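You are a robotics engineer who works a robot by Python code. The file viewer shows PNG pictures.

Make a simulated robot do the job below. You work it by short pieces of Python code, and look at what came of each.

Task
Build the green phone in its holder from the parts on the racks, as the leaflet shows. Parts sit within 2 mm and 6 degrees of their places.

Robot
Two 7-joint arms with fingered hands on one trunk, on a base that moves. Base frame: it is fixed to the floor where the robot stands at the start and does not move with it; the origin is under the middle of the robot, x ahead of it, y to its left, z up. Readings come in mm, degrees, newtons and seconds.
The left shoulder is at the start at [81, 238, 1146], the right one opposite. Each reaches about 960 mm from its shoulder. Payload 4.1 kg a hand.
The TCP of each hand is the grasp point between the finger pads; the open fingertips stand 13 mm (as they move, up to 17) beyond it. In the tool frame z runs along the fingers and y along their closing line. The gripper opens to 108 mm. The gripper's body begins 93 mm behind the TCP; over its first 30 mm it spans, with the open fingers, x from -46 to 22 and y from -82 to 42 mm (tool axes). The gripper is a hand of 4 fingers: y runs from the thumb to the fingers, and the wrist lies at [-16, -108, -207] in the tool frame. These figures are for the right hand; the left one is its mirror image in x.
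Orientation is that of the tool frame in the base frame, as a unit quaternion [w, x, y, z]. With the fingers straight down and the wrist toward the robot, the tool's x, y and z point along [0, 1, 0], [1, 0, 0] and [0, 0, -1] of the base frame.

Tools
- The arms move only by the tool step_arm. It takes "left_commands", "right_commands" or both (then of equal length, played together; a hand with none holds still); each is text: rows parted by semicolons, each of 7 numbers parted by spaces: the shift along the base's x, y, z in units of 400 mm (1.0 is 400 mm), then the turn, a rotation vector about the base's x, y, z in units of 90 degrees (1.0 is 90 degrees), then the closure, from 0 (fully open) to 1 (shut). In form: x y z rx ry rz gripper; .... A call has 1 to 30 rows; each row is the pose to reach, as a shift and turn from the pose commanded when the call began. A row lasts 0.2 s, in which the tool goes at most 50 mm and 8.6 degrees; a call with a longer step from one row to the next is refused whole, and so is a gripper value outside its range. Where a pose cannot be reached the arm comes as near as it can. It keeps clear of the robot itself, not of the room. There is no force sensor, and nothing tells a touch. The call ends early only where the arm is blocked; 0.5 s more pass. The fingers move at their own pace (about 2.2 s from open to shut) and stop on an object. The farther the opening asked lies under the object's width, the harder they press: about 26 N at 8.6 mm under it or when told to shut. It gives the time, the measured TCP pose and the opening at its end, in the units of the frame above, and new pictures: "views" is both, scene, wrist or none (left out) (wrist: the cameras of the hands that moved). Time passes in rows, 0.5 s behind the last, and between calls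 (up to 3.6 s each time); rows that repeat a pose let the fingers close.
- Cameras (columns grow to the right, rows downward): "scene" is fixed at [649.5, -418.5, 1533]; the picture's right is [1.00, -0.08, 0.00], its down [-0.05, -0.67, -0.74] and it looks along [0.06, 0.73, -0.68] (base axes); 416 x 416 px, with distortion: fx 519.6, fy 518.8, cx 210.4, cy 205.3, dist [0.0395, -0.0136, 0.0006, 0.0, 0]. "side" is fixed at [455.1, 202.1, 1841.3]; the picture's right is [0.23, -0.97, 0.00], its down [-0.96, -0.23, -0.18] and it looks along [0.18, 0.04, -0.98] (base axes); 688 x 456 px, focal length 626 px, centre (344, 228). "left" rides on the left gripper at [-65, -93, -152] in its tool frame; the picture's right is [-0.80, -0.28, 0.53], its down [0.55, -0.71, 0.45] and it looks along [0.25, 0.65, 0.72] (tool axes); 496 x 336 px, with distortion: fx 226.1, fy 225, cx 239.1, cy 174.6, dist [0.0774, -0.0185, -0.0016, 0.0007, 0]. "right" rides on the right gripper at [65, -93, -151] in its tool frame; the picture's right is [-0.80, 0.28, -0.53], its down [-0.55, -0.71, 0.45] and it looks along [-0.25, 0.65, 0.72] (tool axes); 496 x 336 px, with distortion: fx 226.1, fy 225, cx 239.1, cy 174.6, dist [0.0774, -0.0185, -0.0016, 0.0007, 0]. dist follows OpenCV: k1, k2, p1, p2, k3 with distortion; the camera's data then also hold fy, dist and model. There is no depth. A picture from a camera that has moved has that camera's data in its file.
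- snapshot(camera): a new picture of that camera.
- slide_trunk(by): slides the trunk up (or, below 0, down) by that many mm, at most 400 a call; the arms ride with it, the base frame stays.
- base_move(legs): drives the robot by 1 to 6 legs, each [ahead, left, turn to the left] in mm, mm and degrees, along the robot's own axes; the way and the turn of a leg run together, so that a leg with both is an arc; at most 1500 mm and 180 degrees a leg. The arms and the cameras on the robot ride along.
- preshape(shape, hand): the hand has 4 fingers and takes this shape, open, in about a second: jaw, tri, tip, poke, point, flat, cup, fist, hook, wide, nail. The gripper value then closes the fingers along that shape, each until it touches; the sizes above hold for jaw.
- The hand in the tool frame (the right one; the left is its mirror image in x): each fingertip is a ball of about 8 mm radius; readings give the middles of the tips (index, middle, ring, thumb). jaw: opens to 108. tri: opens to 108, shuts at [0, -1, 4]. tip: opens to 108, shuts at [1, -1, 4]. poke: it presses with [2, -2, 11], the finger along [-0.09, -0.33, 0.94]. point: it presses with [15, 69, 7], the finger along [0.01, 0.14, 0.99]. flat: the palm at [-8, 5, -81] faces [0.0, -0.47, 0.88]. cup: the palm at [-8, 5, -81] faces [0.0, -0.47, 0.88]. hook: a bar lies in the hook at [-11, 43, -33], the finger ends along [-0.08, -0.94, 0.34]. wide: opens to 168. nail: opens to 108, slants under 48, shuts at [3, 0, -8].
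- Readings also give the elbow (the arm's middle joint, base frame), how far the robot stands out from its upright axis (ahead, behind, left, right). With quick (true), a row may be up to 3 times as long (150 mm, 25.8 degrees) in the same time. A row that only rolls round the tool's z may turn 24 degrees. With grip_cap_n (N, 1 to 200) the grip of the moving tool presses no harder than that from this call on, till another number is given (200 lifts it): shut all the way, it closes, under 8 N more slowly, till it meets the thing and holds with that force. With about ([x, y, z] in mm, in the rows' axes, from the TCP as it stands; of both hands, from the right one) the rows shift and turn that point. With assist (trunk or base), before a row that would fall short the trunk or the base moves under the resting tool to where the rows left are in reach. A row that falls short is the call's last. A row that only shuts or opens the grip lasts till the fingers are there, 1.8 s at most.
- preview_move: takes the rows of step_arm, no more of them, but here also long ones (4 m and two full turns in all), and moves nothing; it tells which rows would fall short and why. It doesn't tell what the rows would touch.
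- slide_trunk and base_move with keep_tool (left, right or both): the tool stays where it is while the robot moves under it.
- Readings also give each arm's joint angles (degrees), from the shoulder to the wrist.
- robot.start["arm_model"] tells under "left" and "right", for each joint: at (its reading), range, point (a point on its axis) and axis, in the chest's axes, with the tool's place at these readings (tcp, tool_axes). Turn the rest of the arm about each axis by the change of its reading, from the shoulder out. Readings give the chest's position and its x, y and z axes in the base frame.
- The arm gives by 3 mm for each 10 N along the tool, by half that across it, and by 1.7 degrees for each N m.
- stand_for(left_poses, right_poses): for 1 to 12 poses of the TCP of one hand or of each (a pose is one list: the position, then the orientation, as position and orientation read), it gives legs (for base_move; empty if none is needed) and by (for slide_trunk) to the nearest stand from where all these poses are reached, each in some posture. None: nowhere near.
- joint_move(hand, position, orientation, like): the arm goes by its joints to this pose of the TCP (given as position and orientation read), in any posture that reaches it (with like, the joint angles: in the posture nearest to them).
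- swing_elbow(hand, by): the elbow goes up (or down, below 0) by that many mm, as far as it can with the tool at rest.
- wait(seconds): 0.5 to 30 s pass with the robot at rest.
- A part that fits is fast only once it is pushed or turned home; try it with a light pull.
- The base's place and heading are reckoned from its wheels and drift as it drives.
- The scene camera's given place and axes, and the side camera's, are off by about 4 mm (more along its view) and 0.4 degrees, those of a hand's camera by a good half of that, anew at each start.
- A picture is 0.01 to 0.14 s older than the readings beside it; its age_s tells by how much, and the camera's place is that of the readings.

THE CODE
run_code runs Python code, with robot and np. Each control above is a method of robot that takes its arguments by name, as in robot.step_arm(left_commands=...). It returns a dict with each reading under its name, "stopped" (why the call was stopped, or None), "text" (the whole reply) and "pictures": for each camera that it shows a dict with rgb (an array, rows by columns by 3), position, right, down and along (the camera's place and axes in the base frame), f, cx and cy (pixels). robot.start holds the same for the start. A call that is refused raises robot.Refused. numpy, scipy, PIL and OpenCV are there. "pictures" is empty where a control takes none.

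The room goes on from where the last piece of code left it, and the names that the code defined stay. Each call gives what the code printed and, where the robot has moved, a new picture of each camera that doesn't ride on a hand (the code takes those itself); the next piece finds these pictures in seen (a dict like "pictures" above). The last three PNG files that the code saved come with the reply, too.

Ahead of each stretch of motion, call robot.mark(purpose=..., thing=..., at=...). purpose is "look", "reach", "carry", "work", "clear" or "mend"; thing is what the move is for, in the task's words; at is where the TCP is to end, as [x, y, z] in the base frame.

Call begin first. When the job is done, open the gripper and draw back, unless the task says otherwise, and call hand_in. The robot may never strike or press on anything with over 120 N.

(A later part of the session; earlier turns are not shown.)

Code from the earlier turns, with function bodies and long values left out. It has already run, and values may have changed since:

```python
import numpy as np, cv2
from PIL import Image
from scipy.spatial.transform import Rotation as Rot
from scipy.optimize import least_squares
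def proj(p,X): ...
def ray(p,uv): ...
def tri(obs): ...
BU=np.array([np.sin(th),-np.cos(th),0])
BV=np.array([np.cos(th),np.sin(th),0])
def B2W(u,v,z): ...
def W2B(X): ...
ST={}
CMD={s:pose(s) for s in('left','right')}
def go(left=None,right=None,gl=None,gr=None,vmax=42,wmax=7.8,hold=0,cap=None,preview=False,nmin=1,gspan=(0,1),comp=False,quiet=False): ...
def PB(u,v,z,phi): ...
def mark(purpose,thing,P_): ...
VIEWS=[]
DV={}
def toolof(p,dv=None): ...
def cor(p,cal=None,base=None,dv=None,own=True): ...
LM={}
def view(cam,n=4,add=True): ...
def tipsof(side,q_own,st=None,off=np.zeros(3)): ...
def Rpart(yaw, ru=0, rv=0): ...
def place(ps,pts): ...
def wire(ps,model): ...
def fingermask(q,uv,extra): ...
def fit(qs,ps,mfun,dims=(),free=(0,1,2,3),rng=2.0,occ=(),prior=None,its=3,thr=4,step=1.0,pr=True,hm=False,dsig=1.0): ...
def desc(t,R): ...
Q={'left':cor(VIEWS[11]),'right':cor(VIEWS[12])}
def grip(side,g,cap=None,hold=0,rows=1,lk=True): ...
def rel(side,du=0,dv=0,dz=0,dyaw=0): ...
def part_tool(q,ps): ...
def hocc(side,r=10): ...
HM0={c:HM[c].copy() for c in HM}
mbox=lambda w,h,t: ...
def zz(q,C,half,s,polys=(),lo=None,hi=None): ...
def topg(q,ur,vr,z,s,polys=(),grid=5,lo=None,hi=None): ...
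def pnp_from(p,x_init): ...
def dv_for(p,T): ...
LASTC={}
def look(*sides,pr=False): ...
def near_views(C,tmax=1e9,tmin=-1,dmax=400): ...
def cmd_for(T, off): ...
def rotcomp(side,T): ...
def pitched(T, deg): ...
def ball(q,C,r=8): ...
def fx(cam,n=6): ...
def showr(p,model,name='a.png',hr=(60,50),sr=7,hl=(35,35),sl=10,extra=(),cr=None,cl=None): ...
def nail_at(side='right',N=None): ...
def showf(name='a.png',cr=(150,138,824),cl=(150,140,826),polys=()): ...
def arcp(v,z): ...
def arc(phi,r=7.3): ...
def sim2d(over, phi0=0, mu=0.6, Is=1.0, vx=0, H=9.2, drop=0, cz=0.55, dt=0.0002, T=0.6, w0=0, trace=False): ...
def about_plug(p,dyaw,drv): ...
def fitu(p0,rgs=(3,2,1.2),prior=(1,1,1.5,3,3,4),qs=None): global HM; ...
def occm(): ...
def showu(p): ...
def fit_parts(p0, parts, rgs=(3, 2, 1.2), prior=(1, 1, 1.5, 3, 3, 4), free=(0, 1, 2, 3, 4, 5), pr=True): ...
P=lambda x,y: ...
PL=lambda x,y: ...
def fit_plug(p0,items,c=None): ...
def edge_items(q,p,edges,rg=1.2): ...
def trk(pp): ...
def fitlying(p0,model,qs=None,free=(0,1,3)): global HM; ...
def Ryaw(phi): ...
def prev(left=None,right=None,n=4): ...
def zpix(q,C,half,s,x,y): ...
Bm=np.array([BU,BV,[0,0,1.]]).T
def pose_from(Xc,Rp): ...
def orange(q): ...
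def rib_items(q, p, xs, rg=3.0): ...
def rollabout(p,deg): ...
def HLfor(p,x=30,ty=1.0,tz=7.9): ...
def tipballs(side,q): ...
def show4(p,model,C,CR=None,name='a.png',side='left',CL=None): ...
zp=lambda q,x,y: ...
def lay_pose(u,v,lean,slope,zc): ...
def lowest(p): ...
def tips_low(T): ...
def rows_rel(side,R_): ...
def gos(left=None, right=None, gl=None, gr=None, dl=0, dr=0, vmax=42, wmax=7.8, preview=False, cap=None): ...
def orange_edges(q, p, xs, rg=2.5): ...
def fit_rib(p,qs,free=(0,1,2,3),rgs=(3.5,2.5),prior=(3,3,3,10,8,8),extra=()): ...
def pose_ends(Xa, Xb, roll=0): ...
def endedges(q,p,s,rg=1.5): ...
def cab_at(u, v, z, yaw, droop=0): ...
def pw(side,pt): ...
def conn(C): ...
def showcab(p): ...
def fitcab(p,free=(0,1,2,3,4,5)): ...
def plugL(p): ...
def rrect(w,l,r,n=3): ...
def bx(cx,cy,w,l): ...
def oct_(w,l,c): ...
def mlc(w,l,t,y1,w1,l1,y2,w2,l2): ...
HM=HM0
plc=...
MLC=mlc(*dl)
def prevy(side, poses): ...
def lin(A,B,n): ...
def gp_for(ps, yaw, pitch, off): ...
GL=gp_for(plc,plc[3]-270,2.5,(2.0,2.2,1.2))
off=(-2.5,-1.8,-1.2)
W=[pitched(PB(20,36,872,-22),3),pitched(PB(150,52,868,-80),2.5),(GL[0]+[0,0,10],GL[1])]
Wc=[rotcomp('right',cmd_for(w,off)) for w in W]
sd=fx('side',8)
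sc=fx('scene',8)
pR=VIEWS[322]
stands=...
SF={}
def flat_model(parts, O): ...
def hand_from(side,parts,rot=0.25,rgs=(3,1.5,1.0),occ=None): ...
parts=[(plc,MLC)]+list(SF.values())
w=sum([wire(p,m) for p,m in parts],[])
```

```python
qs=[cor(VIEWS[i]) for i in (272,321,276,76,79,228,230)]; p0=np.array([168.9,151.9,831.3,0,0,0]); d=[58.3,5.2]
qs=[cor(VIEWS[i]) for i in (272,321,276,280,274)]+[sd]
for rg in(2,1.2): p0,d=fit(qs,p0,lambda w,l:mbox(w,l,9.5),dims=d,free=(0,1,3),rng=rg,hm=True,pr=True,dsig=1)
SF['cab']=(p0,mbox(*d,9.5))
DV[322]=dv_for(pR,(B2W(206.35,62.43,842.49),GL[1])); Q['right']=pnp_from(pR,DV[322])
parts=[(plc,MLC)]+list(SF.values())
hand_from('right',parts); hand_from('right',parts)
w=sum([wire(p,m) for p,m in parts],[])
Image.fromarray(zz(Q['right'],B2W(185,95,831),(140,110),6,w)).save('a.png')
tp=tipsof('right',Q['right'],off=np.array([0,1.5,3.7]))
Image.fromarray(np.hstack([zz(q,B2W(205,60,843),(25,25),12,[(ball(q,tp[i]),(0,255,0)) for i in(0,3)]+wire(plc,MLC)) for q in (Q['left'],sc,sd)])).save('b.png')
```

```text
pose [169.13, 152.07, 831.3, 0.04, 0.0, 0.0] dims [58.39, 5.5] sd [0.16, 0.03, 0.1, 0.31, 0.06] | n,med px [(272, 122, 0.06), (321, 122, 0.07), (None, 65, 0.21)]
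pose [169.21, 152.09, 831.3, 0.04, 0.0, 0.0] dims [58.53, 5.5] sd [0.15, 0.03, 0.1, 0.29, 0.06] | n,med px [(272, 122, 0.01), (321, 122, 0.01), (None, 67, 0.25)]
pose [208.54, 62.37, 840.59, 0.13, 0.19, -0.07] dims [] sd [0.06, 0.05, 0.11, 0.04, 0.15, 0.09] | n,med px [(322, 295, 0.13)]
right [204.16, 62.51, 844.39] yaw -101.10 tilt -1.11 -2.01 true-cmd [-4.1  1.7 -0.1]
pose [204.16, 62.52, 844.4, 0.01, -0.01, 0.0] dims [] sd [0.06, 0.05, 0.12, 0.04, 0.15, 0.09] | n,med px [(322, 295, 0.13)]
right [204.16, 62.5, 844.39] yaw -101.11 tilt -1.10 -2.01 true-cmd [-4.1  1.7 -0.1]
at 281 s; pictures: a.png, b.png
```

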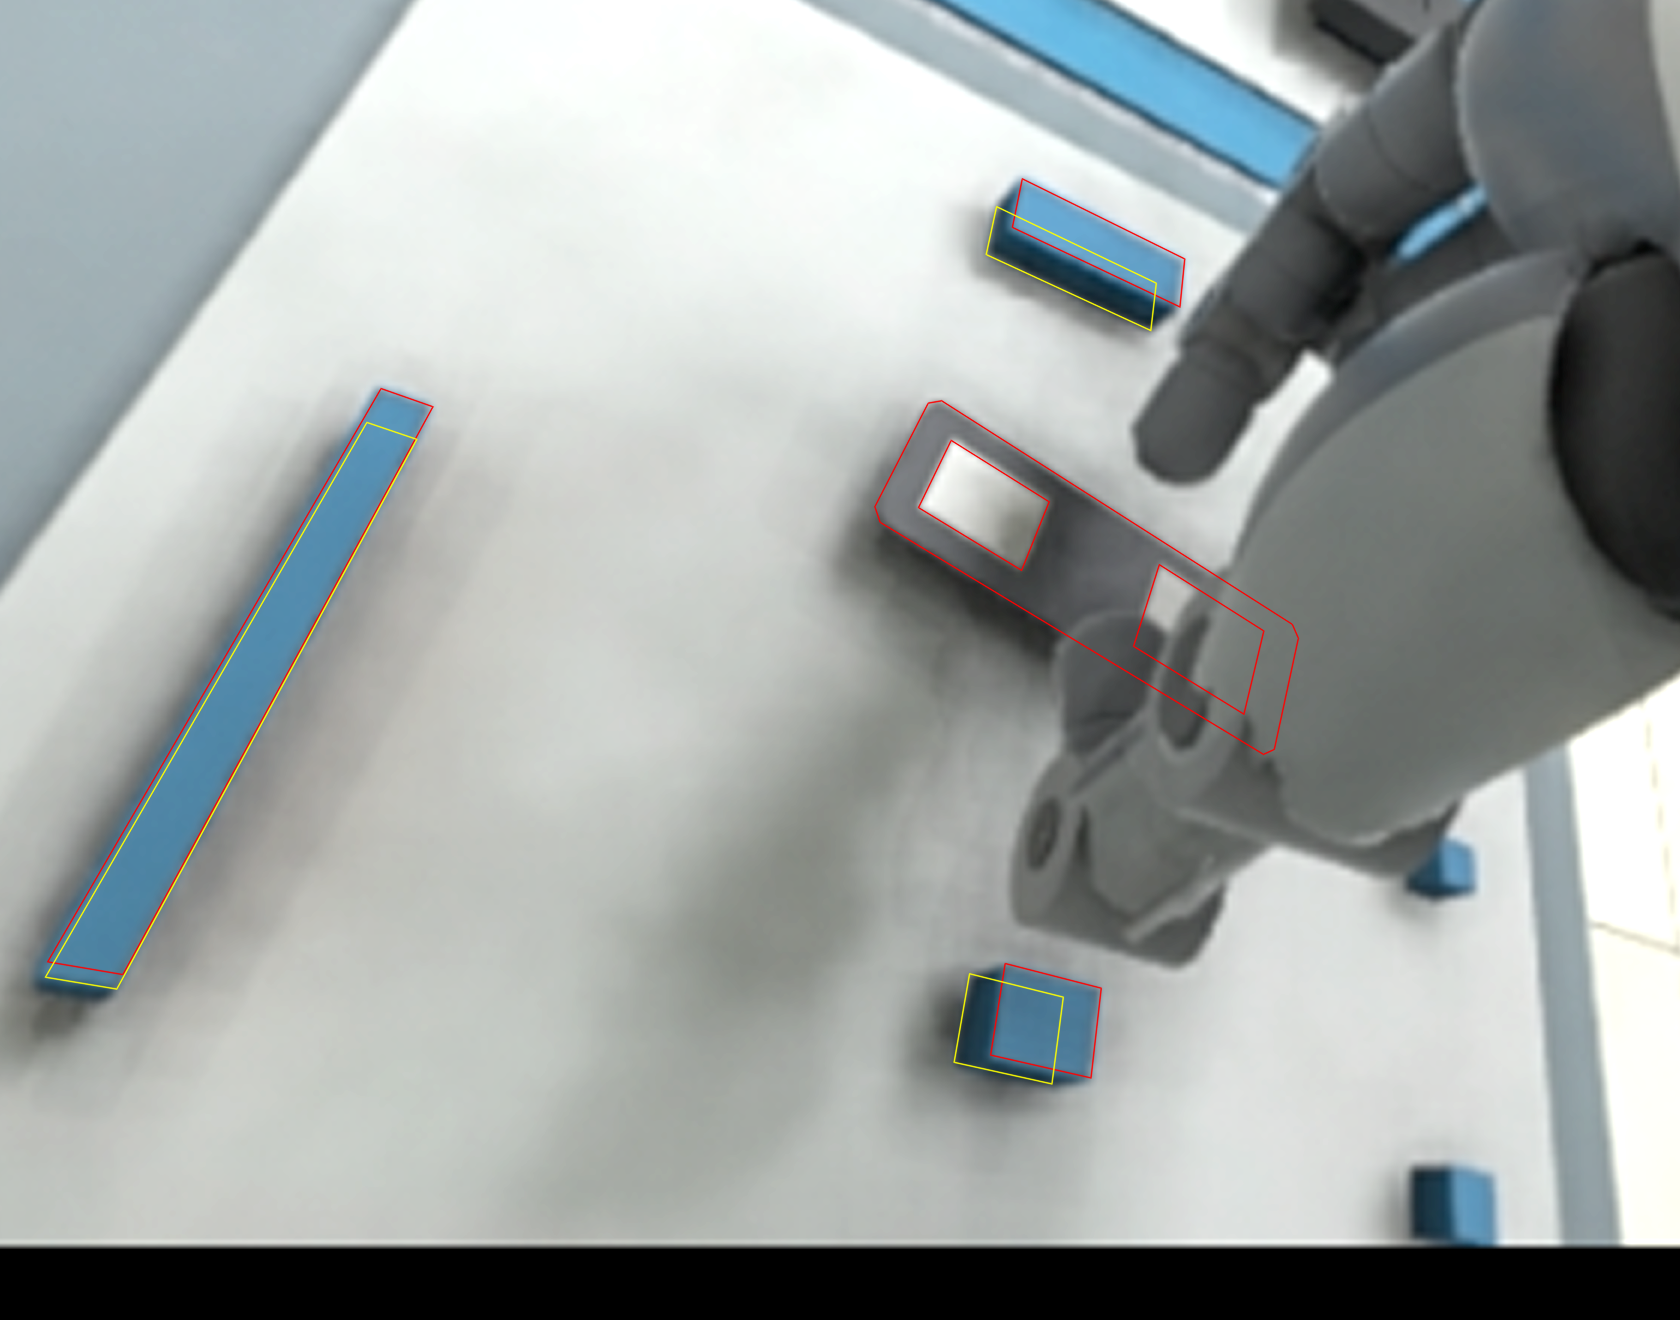

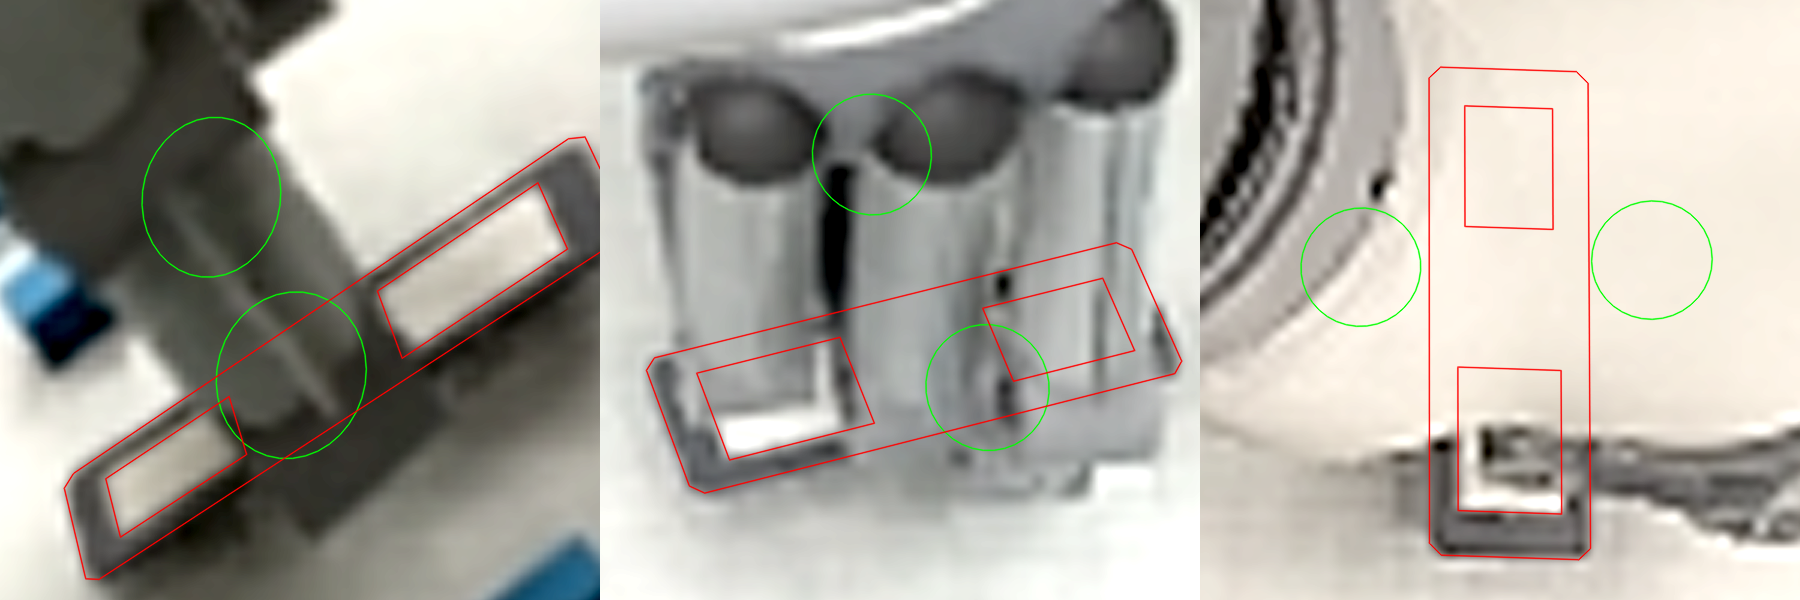

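```python
for k,p0,d0,ids in [('c',[144,-8,831.2,0,0,0],[8,8],(106,134,170,276,284,292,272)),('d',[186,-8,831.2,0,0,0],[7,7],(106,134,170,276,287,272))]:
    qs=[cor(VIEWS[i]) for i in ids if i not in ((106,) if k=='d' else ())]; p0=np.array(p0,float); d=d0
    for rg in(3,2,1.2): p0,d=fit(qs,p0,lambda w,l:mbox(w,l,9.4),dims=d,free=(0,1),rng=rg,hm=True,pr=(rg==1.2),dsig=2)
    SF[k]=(p0,mbox(*d,9.4))
print(near_views(B2W(140,152,831),dmax=260)); print(near_views(B2W(198,152,831),dmax=260))
ims=[topg(q,(134,204),(144,160),831.3,22,polys=[(139.95,198.5,154.85,149.35)]) for q in (cor(VIEWS[321]),cor(VIEWS[272]),Q['right'],sd)]
Image.fromarray(np.vstack(ims)).save('a.png')
```

```text
pose [144.04, -8.08, 831.2, 0.0, 0.0, 0.0] dims [7.12, 7.28] sd [0.05, 0.03, 0.09, 0.07] | n,med px [(106, 23, 0.25), (134, 24, 0.25), (170, 24, 0.13), (276, 24, 0.13), (284, 24, 0.38), (292, 24, 0.49), (272, 24, 0.18)]
pose [186.19, -8.0, 831.2, 0.0, 0.0, 0.0] dims [6.15, 6.24] sd [0.08, 0.04, 0.16, 0.09] | n,med px [(134, 20, 0.24), (170, 20, 0.13), (276, 20, 0.25), (287, 20, 0.25), (272, 20, 0.19)]
[(163, 322, [120.0, 147.0, 993.0]), (176, 245, [101.0, 51.0, 970.0]), (178, 247, [101.0, 53.0, 974.0]), (181, 76, [171.0, 53.0, 980.0]), (182, 78, [171.0, 53.0, 981.0]), (183, 243, [101.0, 38.0, 970.0]), (184, 237, [107.0, 52.0, 982.0]), (186, 235, [106.0, 53.0, 985.0]), (186, 239, [107.0, 52.0, 984.0]), (192, 241, [107.0, 52.0, 991.0]), (193, 233, [102.0, 61.0, 997.0]), (197, 75, [172.0, 55.0, 1000.0]), (205, 79, [171.0, 52.0, 1008.0])]
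[(179, 322, [120.0, 147.0, 993.0]), (181, 76, [171.0, 53.0, 980.0]), (182, 78, [171.0, 53.0, 981.0]), (196, 75, [172.0, 55.0, 1000.0]), (205, 79, [171.0, 52.0, 1008.0])]
at 281 s; pictures: a.png
```

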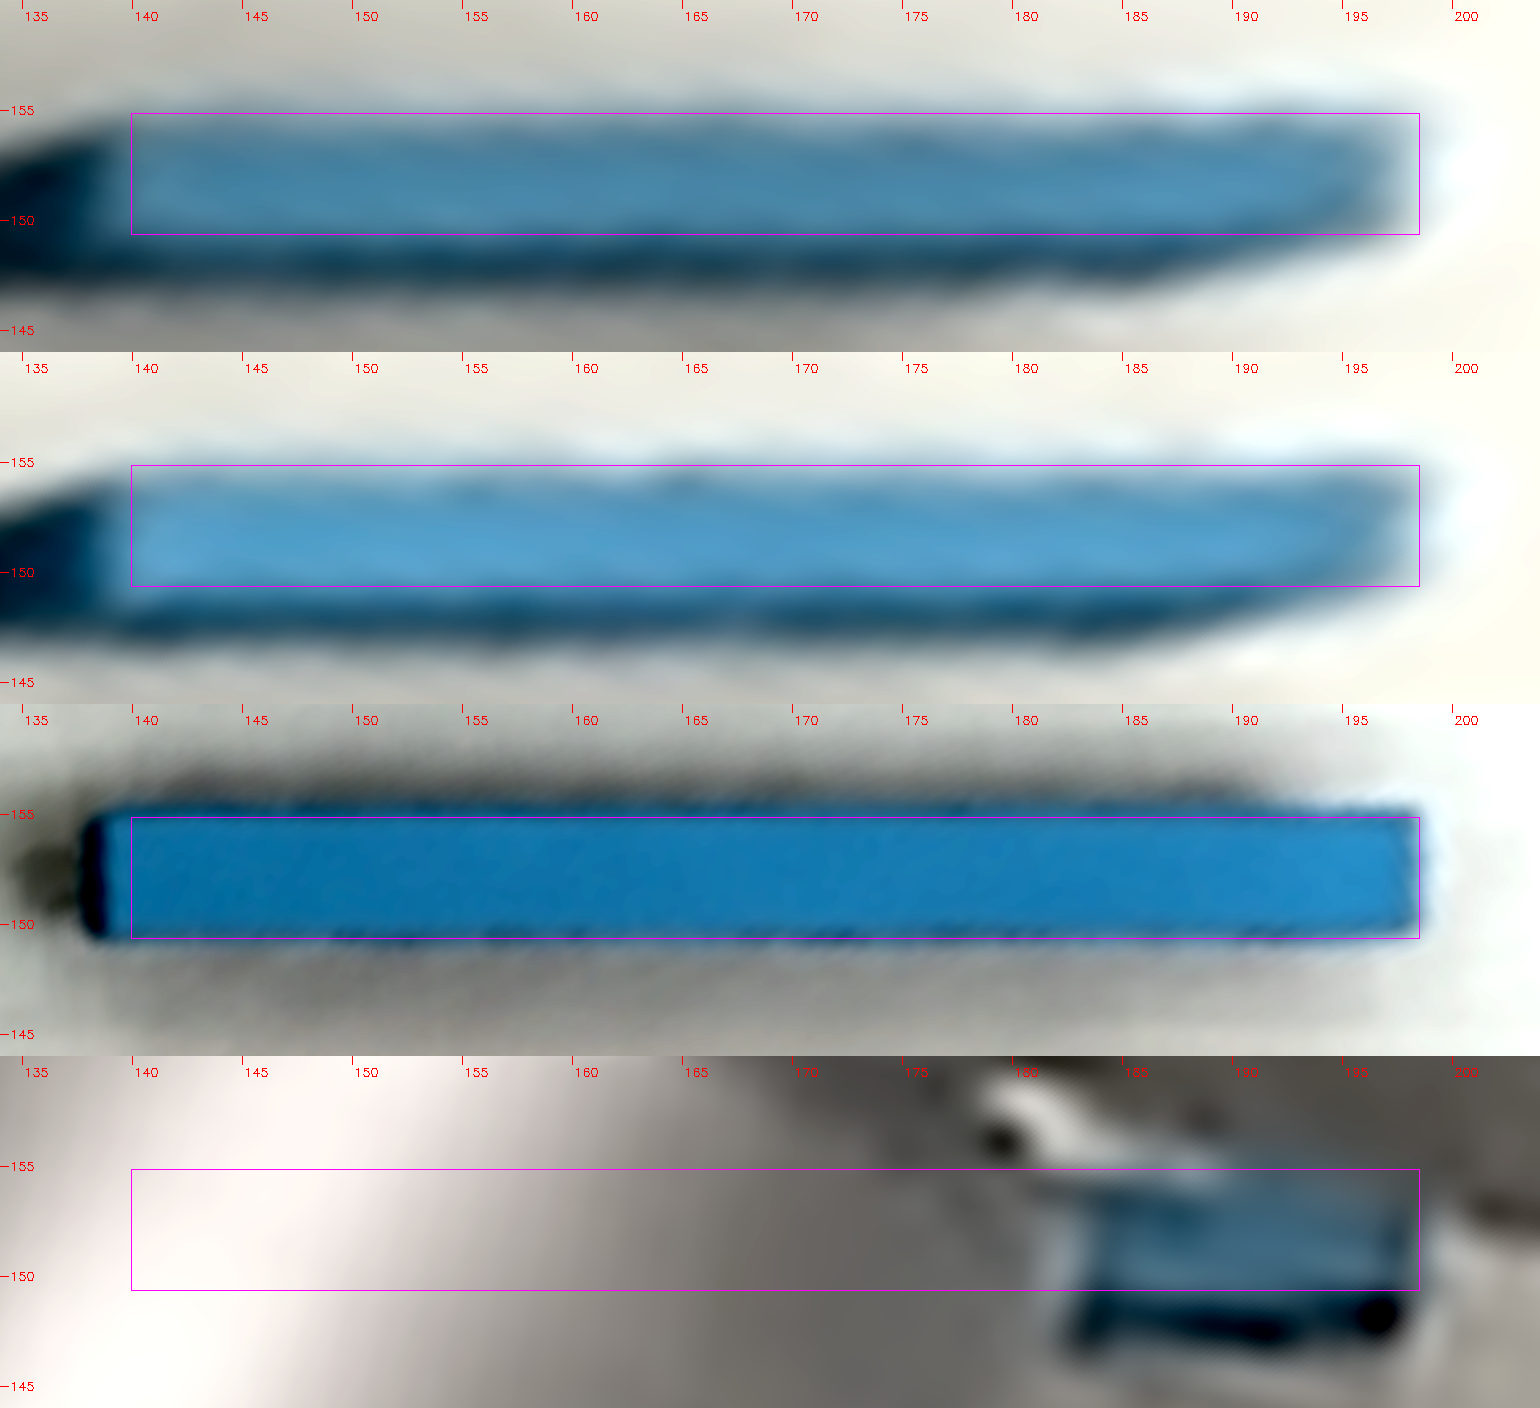

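```python
SF['cab']=(np.array([168.85,152.0,831.3,0.04,0,0]),mbox(59.0,5.5,9.5))
def model_edges(q,p,m,side,rg):
    out=[]; R=Rpart(*p[3:6]); Cc=R.T@(q['position']-B2W(*p[:3]))
    for poly,z0,z1 in m:
        poly=np.array(poly,float)
        for j in range(len(poly)):
            a,b=poly[j],poly[(j+1)%len(poly)]; L=np.linalg.norm(b-a)
            if L<4: continue
            d=(b-a)/L; n=np.array([d[1],-d[0]]); z=z0 if (Cc[:2]-a)@n>0 else z1; k=max(1,int(L/22))
            for i in range(k):
                s0=1.2+(L-2.4)*i/k; s1=1.2+(L-2.4)*(i+1)/k; A=np.r_[a+d*s0,z]; B=np.r_[a+d*s1,z]
                uv=proj(q,place(p,A+(B-A)*np.linspace(0,1,7)[:,None]))
                if uv.min()<3 or uv[:,0].max()>492 or uv[:,1].max()>332: continue
                if side and (fingermask(q,uv,hocc(side,10)).any() or cv2.remap(HM[q['cam']],uv[None,:,0].astype(np.float32),uv[None,:,1].astype(np.float32),cv2.INTER_NEAREST).any()): continue
                for _,E,e in edge_items(q,p,[(A,B)],rg): out.append((place(p,E),e))
    return out
def hand_edges(side,parts,pts=(),rot=0.2,rgs=(2.5,1.5,1.2)):
    pv=VIEWS[Q[side]['id']]; x=DV[pv['id']].copy(); T0=toolof(pv,np.zeros(6))
    for rg in rgs:
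        q=cor(pv,dv=x); E=sum([model_edges(q,p,m,side,rg) for p,m in parts],[])
        def res(x):
            q=cor(pv,dv=x); r=[]
            for X,e in E:
                uv=proj(q,X); d=uv[1]-uv[0]; d/=np.linalg.norm(d); r.append(((e-uv[0])@[d[1],-d[0]])/0.35)
            for X,e in pts: r+=list((proj(q,X)[0]-e)/0.35)
            t,R=q['tool']; return np.r_[r,(t-T0[0])/3,np.degrees(Rot.from_matrix(R@T0[1].T).as_rotvec())/rot]
        s=least_squares(res,x,loss='soft_l1'); x=s.x
    DV[pv['id']]=x; q=cor(pv); q['info']=''; Q[side]=q; T=q['tool']; LASTC[side]=(T,(CMD[side][0].copy(),CMD[side][1].copy()))
    Cv=np.linalg.inv(s.jac.T@s.jac); Jt=np.array([(W2B(toolof(pv,x+1e-3*e)[0])-W2B(T[0]))/1e-3 for e in np.eye(6)]).T
    print(side,desc(*T),'true-cmd',(W2B(T[0])-W2B(CMD[side][0])).round(2),'n',len(E),'sd',np.sqrt(np.diag(Jt@Cv@Jt.T)).round(2),'res',s.fun[:-6].round(1).tolist())
def screw(q,X,r=4):
    uv=proj(q,X)[0]; x0,y0=int(round(uv[0])),int(round(uv[1])); g=q['rgb'][y0-r:y0+r+1,x0-r:x0+r+1].astype(float).mean(2); w=np.clip(np.median(g)-g-8,0,None)**2
    yy,xx=np.mgrid[y0-r:y0+r+1,x0-r:x0+r+1]; return np.array([(w*xx).sum(),(w*yy).sum()])/w.sum()
parts=[(plc,MLC)]+list(SF.values())
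hand_edges('right',parts); hand_edges('right',parts)
print(screw(Q['right'],LM['r2']['X'])-proj(Q['right'],LM['r2']['X'])[0])
```

```text
right [203.78, 62.51, 844.52] yaw -100.97 tilt -0.98 -2.28 true-cmd [-4.5  1.7  0.1] n 11 sd [0.2 0.1 0.4] res [-0.9, 0.5, -0.4, -0.7, -0.2, -0.2, -0.0, 0.3, -0.3, 0.3, -0.2]
right [203.74, 62.51, 844.68] yaw -100.97 tilt -0.98 -2.28 true-cmd [-4.5  1.7  0.2] n 11 sd [0.2 0.1 0.5] res [-0.6, 0.5, -0.6, -0.8, -0.5, -0.2, 0.0, 0.4, -0.3, 0.4, -0.2]
[-0.4 -1.7]
at 281 s; pictures: none, as the robot has not moved
```

```python
HP=(np.array([(1455,405),(1475,365),(1565,275),(1577,240),(1640,232),(1984,372),(1984,672),(1785,672),(1660,478),(1505,546),(1490,584),(1420,565),(1416,530),(1432,460),(1485,450),(1497,418),(1478,424)])-[992,0])/2
TM2=dict(HM0); m_=np.zeros((336,496),np.uint8); cv2.fillPoly(m_,[HP.astype(np.int32)],1); TM2['right']=m_.astype(HM0['right'].dtype)
HM=TM2
_hocc=hocc
def model_edges2(q,p,m,side,rg):
    global hocc
    hocc=lambda s,r:[]
    try: return model_edges0(q,p,m,side,rg)
    finally: hocc=_hocc
model_edges0=model_edges; model_edges=model_edges2
pts=[(LM['r2']['X'],screw(Q['right'],LM['r2']['X']))]
hand_edges('right',parts,pts); hand_edges('right',parts,pts)
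HM=HM0
w=sum([wire(p,m) for p,m in parts],[])+[(np.array([B2W(106,176,821.8),B2W(200,175.5,821.8),B2W(296,175,821.8)]),(0,255,0))]
Image.fromarray(zz(Q['right'],B2W(190,90,831),(160,130),5.5,w)).save('a.png')
```

```text
right [204.44, 62.33, 843.62] yaw -101.07 tilt -1.08 -2.27 true-cmd [-3.8  1.6 -0.8] n 25 sd [0.2 0.1 0.3] res [-1.1, 0.4, 0.2, -0.2, -0.0, -0.5, 1.6, -0.3, -0.4, -1.1, -1.2, -1.0, -0.7, -2.4, 0.7, 0.7, 0.3, -0.3, -0.3, -0.5, 1.1, 0.1, 0.3, 0.9, -0.5, -0.1, 3.2]
right [204.3, 62.36, 843.81] yaw -100.99 tilt -1.03 -2.30 true-cmd [-4.   1.6 -0.7] n 26 sd [0.2 0.1 0.3] res [-0.9, 0.5, 0.2, -0.2, -0.1, -0.4, 1.2, 0.2, 0.0, -2.0, -1.2, -0.8, -0.1, -2.8, 0.8, 3.6, 0.6, 0.1, -0.6, -0.3, -0.3, 1.5, 0.1, 0.4, 1.0, -0.5, 0.5, 3.6]
at 281 s; pictures: a.png
```

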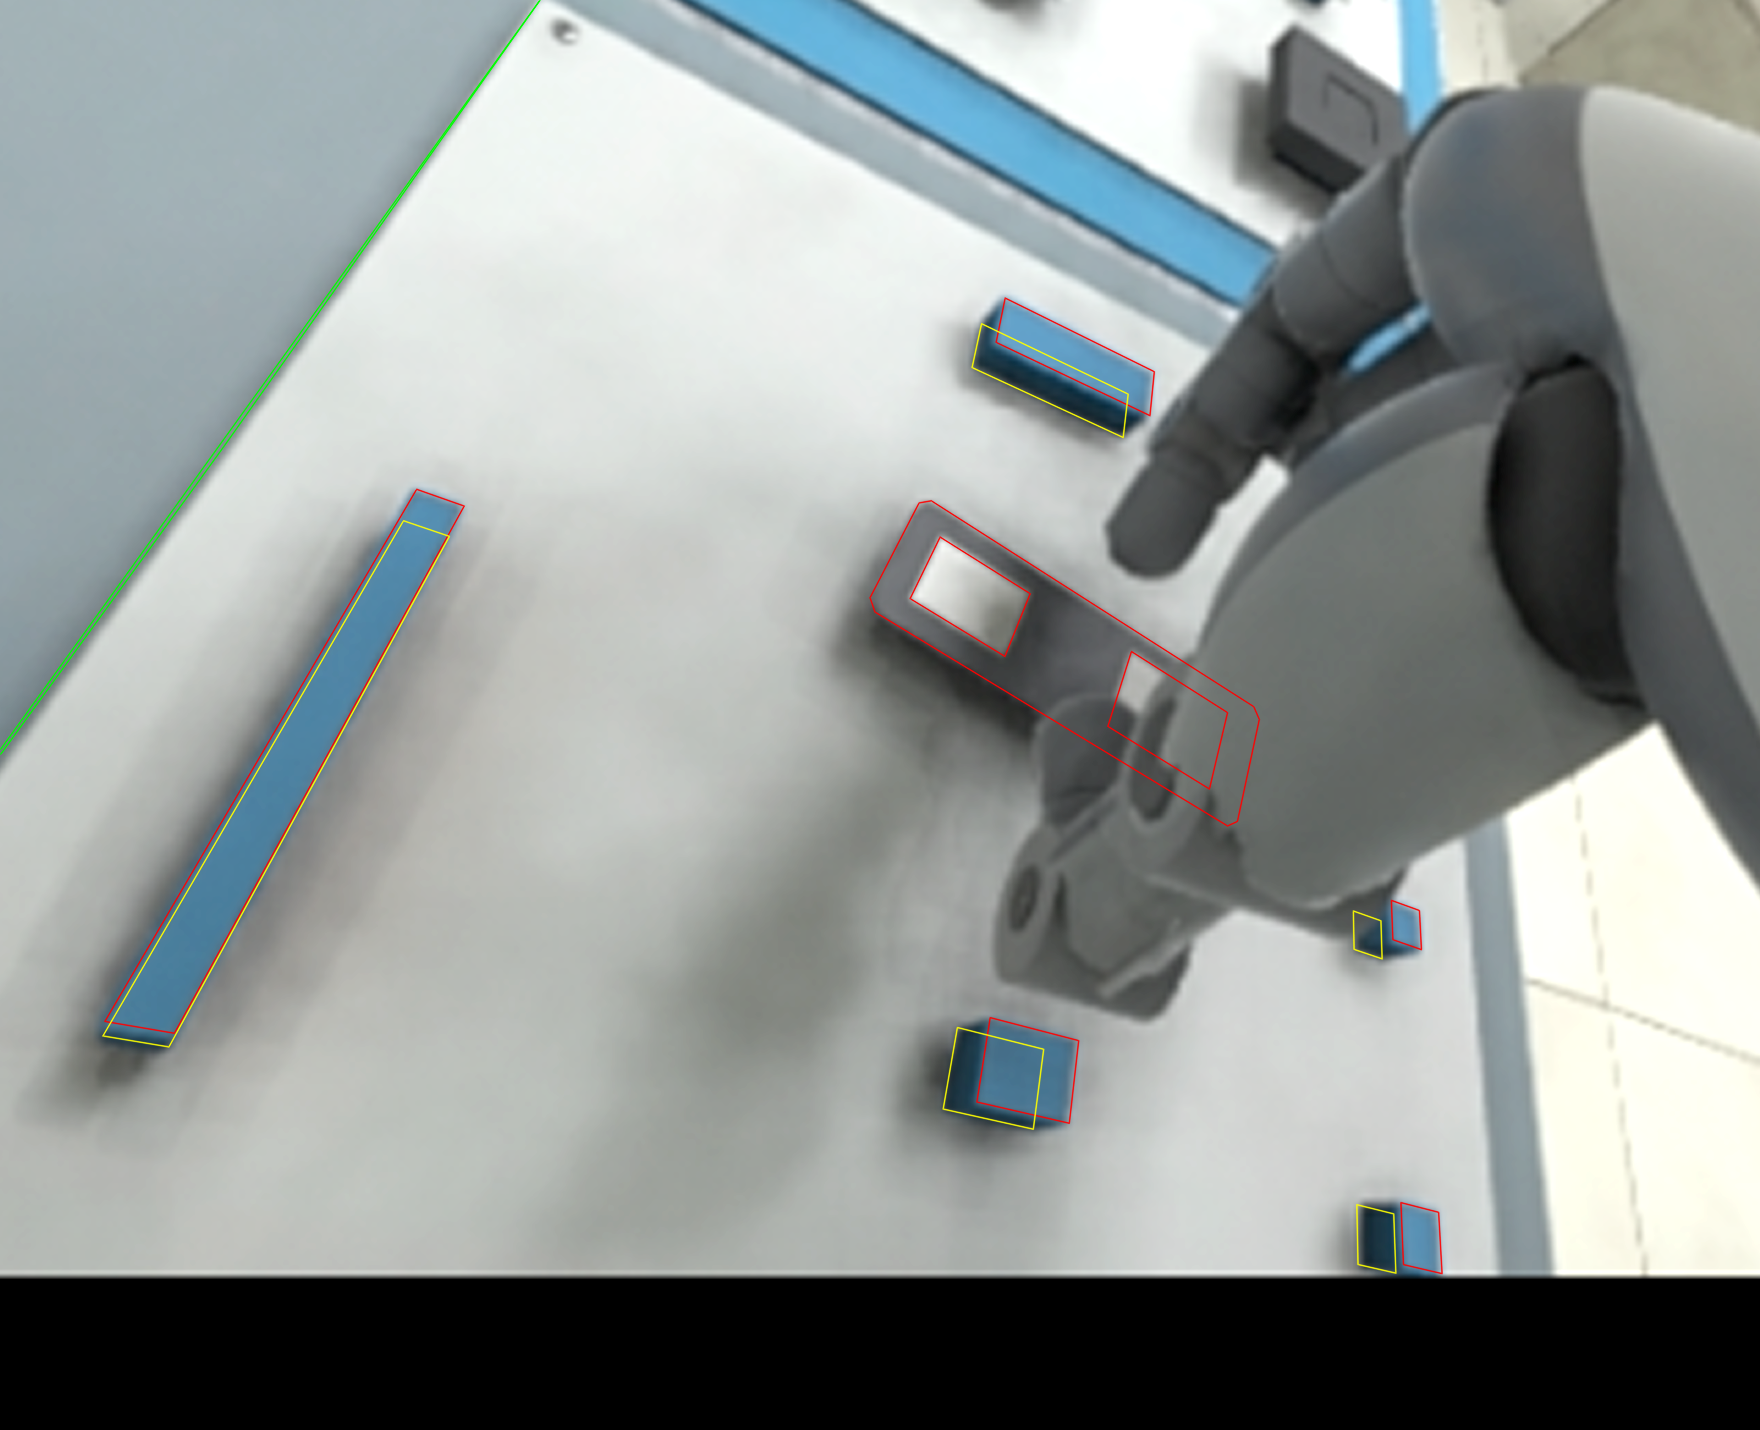

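```python
def lookR(pts=True):
    global HM
    t0,R0=Q['right']['tool']; c0=LASTC['right'][1]
    pv=view('right'); c,Rcm=CMD['right']; T=(t0+c-c0[0],Rcm@c0[1].T@R0)
    DV[pv['id']]=dv_for(pv,T); Q['right']=cor(pv); print('raw',desc(*toolof(pv,np.zeros(6))),ST['right_opening'],ST['right_fingertips'][0],ST['right_fingertips'][3])
    HM=TM2
    try:
        hand_edges('right',parts,rgs=(4,2.5,1.5)); hand_edges('right',parts,[(LM['r2']['X'],screw(Q['right'],LM['r2']['X'])+[0,-0.5])] if pts else ())
    finally: HM=HM0
go(right=[rel('right',1.2,-3.2,-4.5,-0.3),rel('right',1.3,-3.4,-10.5,-0.3)],vmax=6,nmin=3,quiet=True)
lookR(); look('left')
print('cover in tool',part_tool(Q['right'],plc)[0].round(2))
showr(plc,MLC,hr=(70,60),sr=7,hl=(40,42),sl=10)
```

```text
raw [207.51, 58.12, 833.22] yaw -101.26 tilt -1.10 -2.28 22.9 [2.6, 19.5, -6.7] [0.4, -19.9, -8.4]
right [204.79, 58.83, 833.24] yaw -101.27 tilt -0.94 -2.32 true-cmd [-4.8  1.4 -0.7] n 26 sd [0.1 0.1 0.2] res [-1.4, 0.2, 0.4, -0.2, 0.1, -0.9, 0.7, 0.5, 0.0, -2.1, -0.9, -0.2, 0.3, -3.3, 0.8, 1.7, 0.9, -0.5, -0.8, 0.3, -0.7, 1.6, 0.2, 0.4, 0.9, -0.9]
right [204.88, 58.73, 833.01] yaw -101.36 tilt -1.10 -2.25 true-cmd [-4.7  1.4 -0.9] n 26 sd [0.2 0.1 0.3] res [-1.1, 0.3, 0.2, -0.2, -0.1, -0.6, 1.0, 0.3, -0.2, -1.8, -1.3, -0.8, 0.1, -2.5, 1.1, 3.0, 0.8, -0.0, -0.4, -0.1, -0.5, 1.8, 0.1, 0.5, 1.1, -0.8, 0.8, 5.6]
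#324 left [3.48, 158.41, 875.75] yaw -89.58 tilt 0.21 0.20 | true-cmd [-1.52, -1.59, 1.75] open 18.8 [-8.7, 17.4, 4.2] [1.1, -18.6, 3.2] [n 39 med 0.05 sd 0.24 ph [0.4, 0.17, 0.22]]
cover in tool [2.4 3.  1. ]
at 282 s; pictures: scene, side, a.png
```

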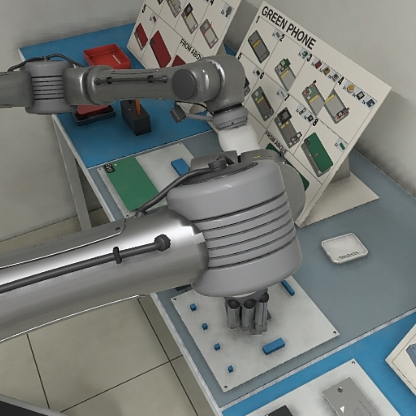

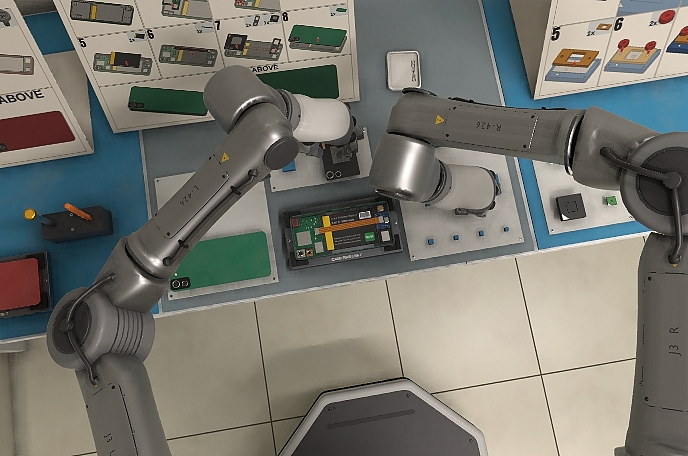

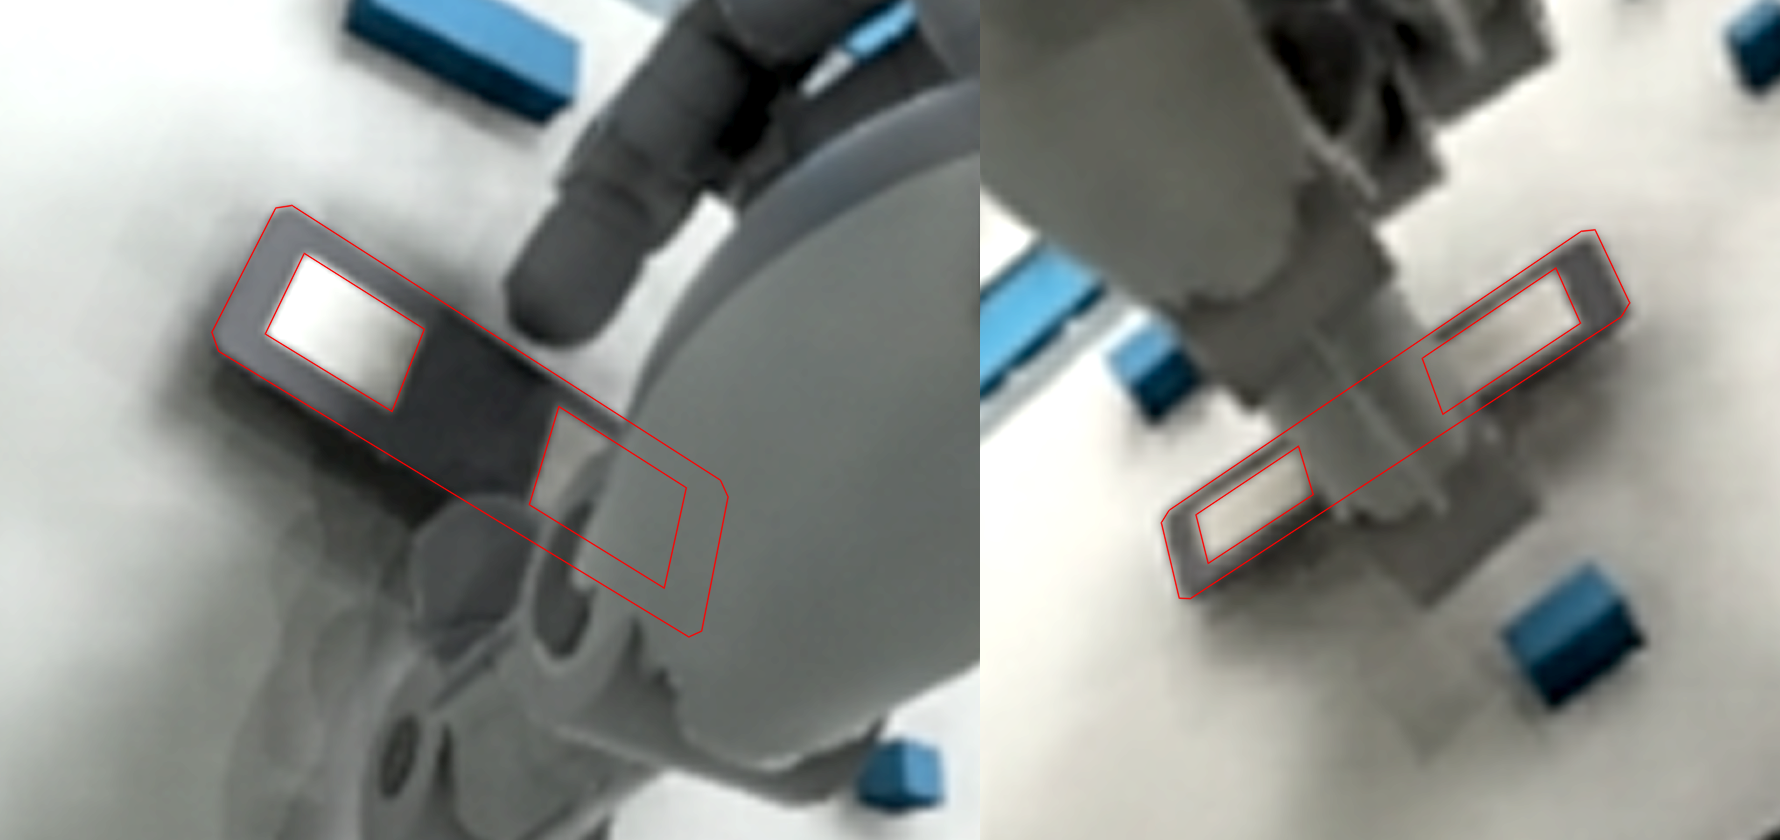

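```python
pt0=part_tool(Q['right'],plc)
grip('right',1.0,cap=5,lk=False); print(ST['right_opening'],ST['right_fingertips'][0],ST['right_fingertips'][3])
for k in('lab','lcF'): LM[k]['t1']=ST['clock']-2
parts=list(SF.values())
mark('carry','lower cover',B2W(74,35,849))
go(right=[rel('right',0,0,3),rel('right',0,0,18)],vmax=6,nmin=4,quiet=True)
lookR(); look('left'); sd=fx('side',8); sc=fx('scene',8)
p=pw('right',pt0); print(p.round(2))
showr(p,MLC,hr=(70,60),sr=7,hl=(40,42),sl=10)
```

```text
14.4 [2.2, 15.0, -7.2] [0.6, -16.0, -8.3]
raw [206.41, 57.45, 850.14] yaw -101.46 tilt -1.08 -2.25 0.0 [2.4, 4.5, -8.3] [1.5, -7.0, -9.6]
right [204.68, 59.21, 850.63] yaw -101.32 tilt -0.97 -2.29 true-cmd [-4.9  1.8 -1.3] n 20 sd [0.2 0.1 0.3] res [0.4, 0.4, -0.4, -2.7, -0.7, -0.3, -0.0, -3.2, 0.5, 1.7, 0.6, -0.3, -0.6, -0.0, -0.3, 1.2, 0.4, 0.1, 1.6, -0.3]
right [204.76, 59.16, 850.41] yaw -101.41 tilt -1.09 -2.20 true-cmd [-4.8  1.8 -1.5] n 20 sd [0.2 0.1 0.3] res [0.8, 0.3, -0.5, -2.3, -1.1, -0.6, 0.2, -2.9, 0.7, 2.5, 0.5, 0.1, -0.2, -0.3, -0.4, 1.3, 0.4, 0.1, 1.7, -0.5, 0.3, 5.7]
#326 left [3.44, 158.42, 875.69] yaw -89.57 tilt 0.20 0.19 | true-cmd [-1.56, -1.58, 1.69] open 18.8 [-8.7, 17.4, 4.2] [1.1, -18.6, 3.2] [n 39 med 0.04 sd 0.24 ph [0.4, 0.18, 0.22]]
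[208.2  60.9 849.5 168.6  -0.4   0.5]
at 285 s; pictures: scene, side, a.png
```

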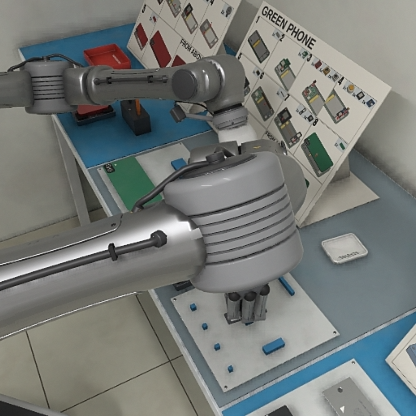

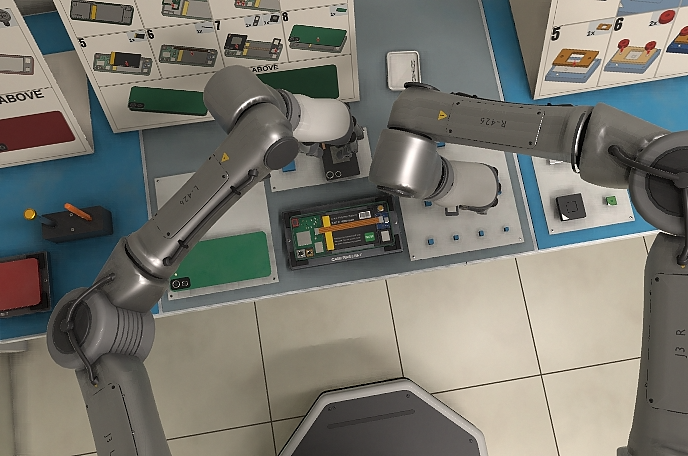

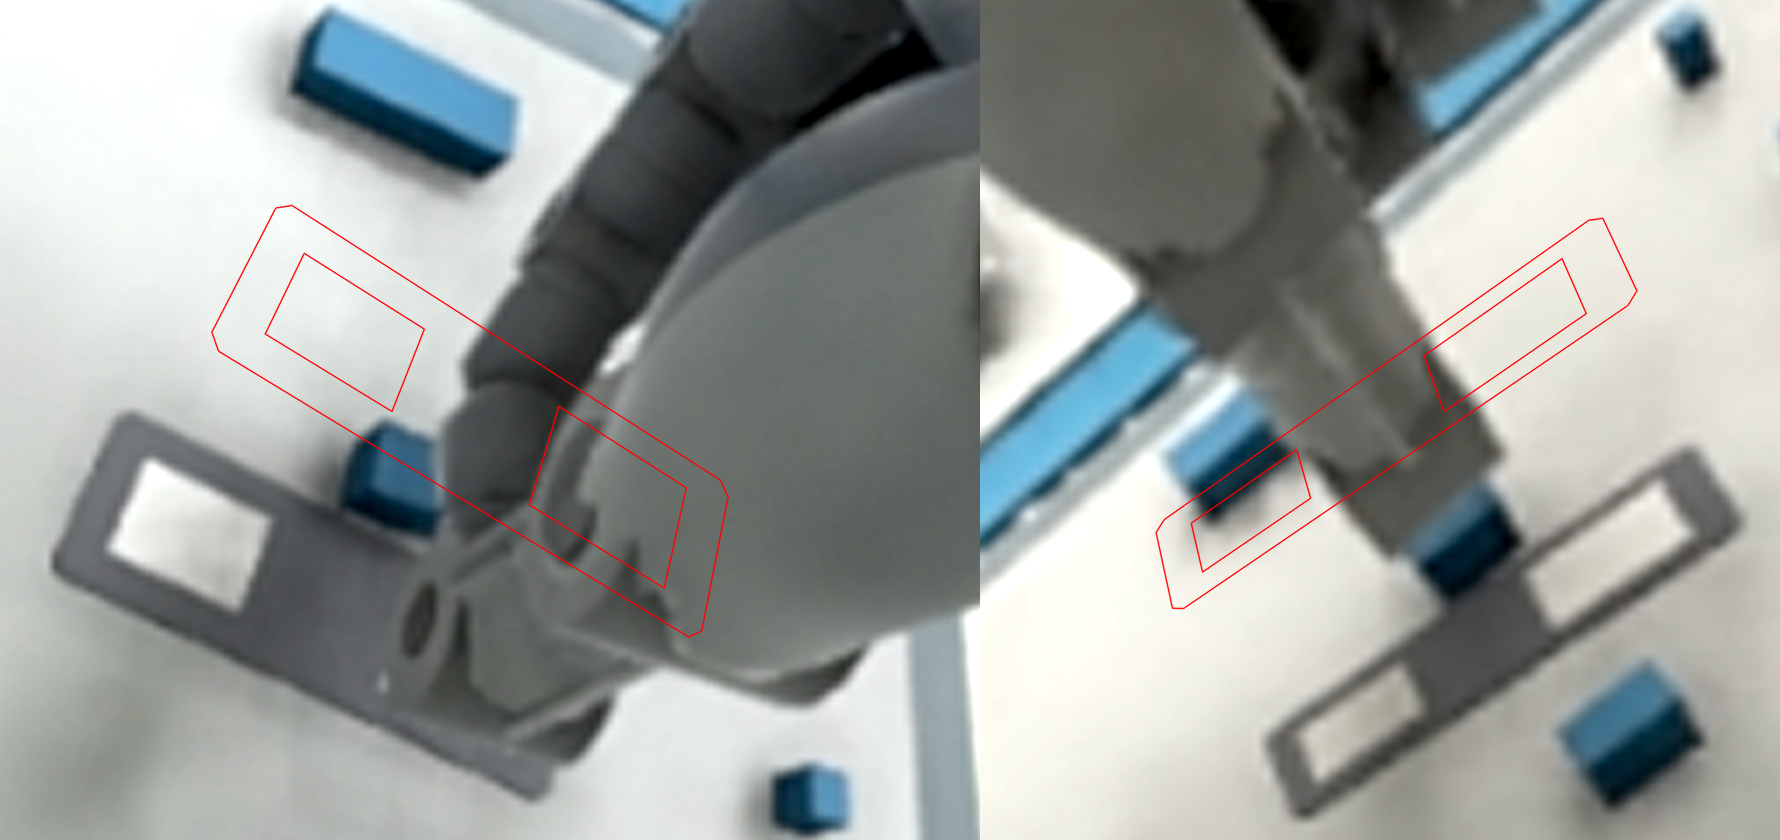

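```python
Cz=B2W(*p[:3])
uR=proj(Q['right'],Cz)[0]-[70,60]+np.array([190,533])/7; uL=proj(Q['left'],Cz)[0]-[40,42]+np.array([1360-980,722])/10
Xg,r=tri([(Q['right'],uR),(Q['left'],uL)]); print(W2B(Xg).round(1),r)
uL2=proj(Q['left'],Cz)[0]-[40,42]+np.array([1610-980,550])/10
d=ray(Q['left'],uL2)[0]; Xw=Q['left']['position']+d*(Xg[2]-Q['left']['position'][2])/d[2]; print(W2B(Xw).round(1))
a,b=W2B(Xg),W2B(Xw); yaw=np.degrees(np.arctan2(b[1]-a[1],b[0]-a[0]))-90; c=a+(b-a)*20.5/38.65
p=np.r_[c,yaw%360,0,0]; HM=TM2
for rg in(3,1.5,1.0): p,_=fit([Q['right'],Q['left']],p,lambda:MLC,free=(0,1,2,3,4,5),rng=rg,hm=True,occ=hocc('right',9),pr=True)
HM=HM0; plc2=p.copy()
ps_=np.array([208.3,60.5,831.3,0,0,0]); d=[8,14]; HM=TM2
for rg in(3,1.5): ps_,d=fit([Q['right'],Q['left'],cor(VIEWS[276])],ps_,lambda w,l:mbox(w,l,9.4),dims=d,free=(0,1),rng=rg,hm=True,occ=hocc('right',9),dsig=2)
HM=HM0
showr(p,MLC,hr=(70,60),sr=7,hl=(40,42),sl=10,extra=wire(ps_,mbox(*d,9.4)))
```

```text
[194.8  84.4 823.2] [array([ 0.3, -0. ]), array([-0.1,  0.1])]
[190.3  45.2 823.2]
pose [191.88, 64.02, 823.14, 172.54, -0.1, -1.18] dims [] sd [0.09, 0.04, 0.09, 0.23, 0.22, 0.24] | n,med px [(325, 145, 0.16), (326, 265, 0.16)]
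pose [191.75, 64.04, 823.32, 172.23, -0.52, -1.47] dims [] sd [0.08, 0.04, 0.08, 0.22, 0.21, 0.22] | n,med px [(325, 138, 0.12), (326, 283, 0.13)]
pose [191.76, 64.05, 823.31, 172.35, -0.42, -1.47] dims [] sd [0.08, 0.04, 0.08, 0.23, 0.21, 0.22] | n,med px [(325, 139, 0.12), (326, 283, 0.13)]
pose [208.99, 59.17, 831.3, 0.0, 0.0, 0.0] dims [8.35, 13.24] sd [0.09, 0.07, 0.19, 0.15] | n,med px [(325, 20, 0.19), (326, 37, 0.33), (276, 20, 0.08)]
pose [209.05, 59.16, 831.3, 0.0, 0.0, 0.0] dims [8.44, 13.26] sd [0.09, 0.07, 0.18, 0.15] | n,med px [(325, 20, 0.14), (326, 35, 0.25), (276, 19, 0.12)]
at 285 s; pictures: a.png
```

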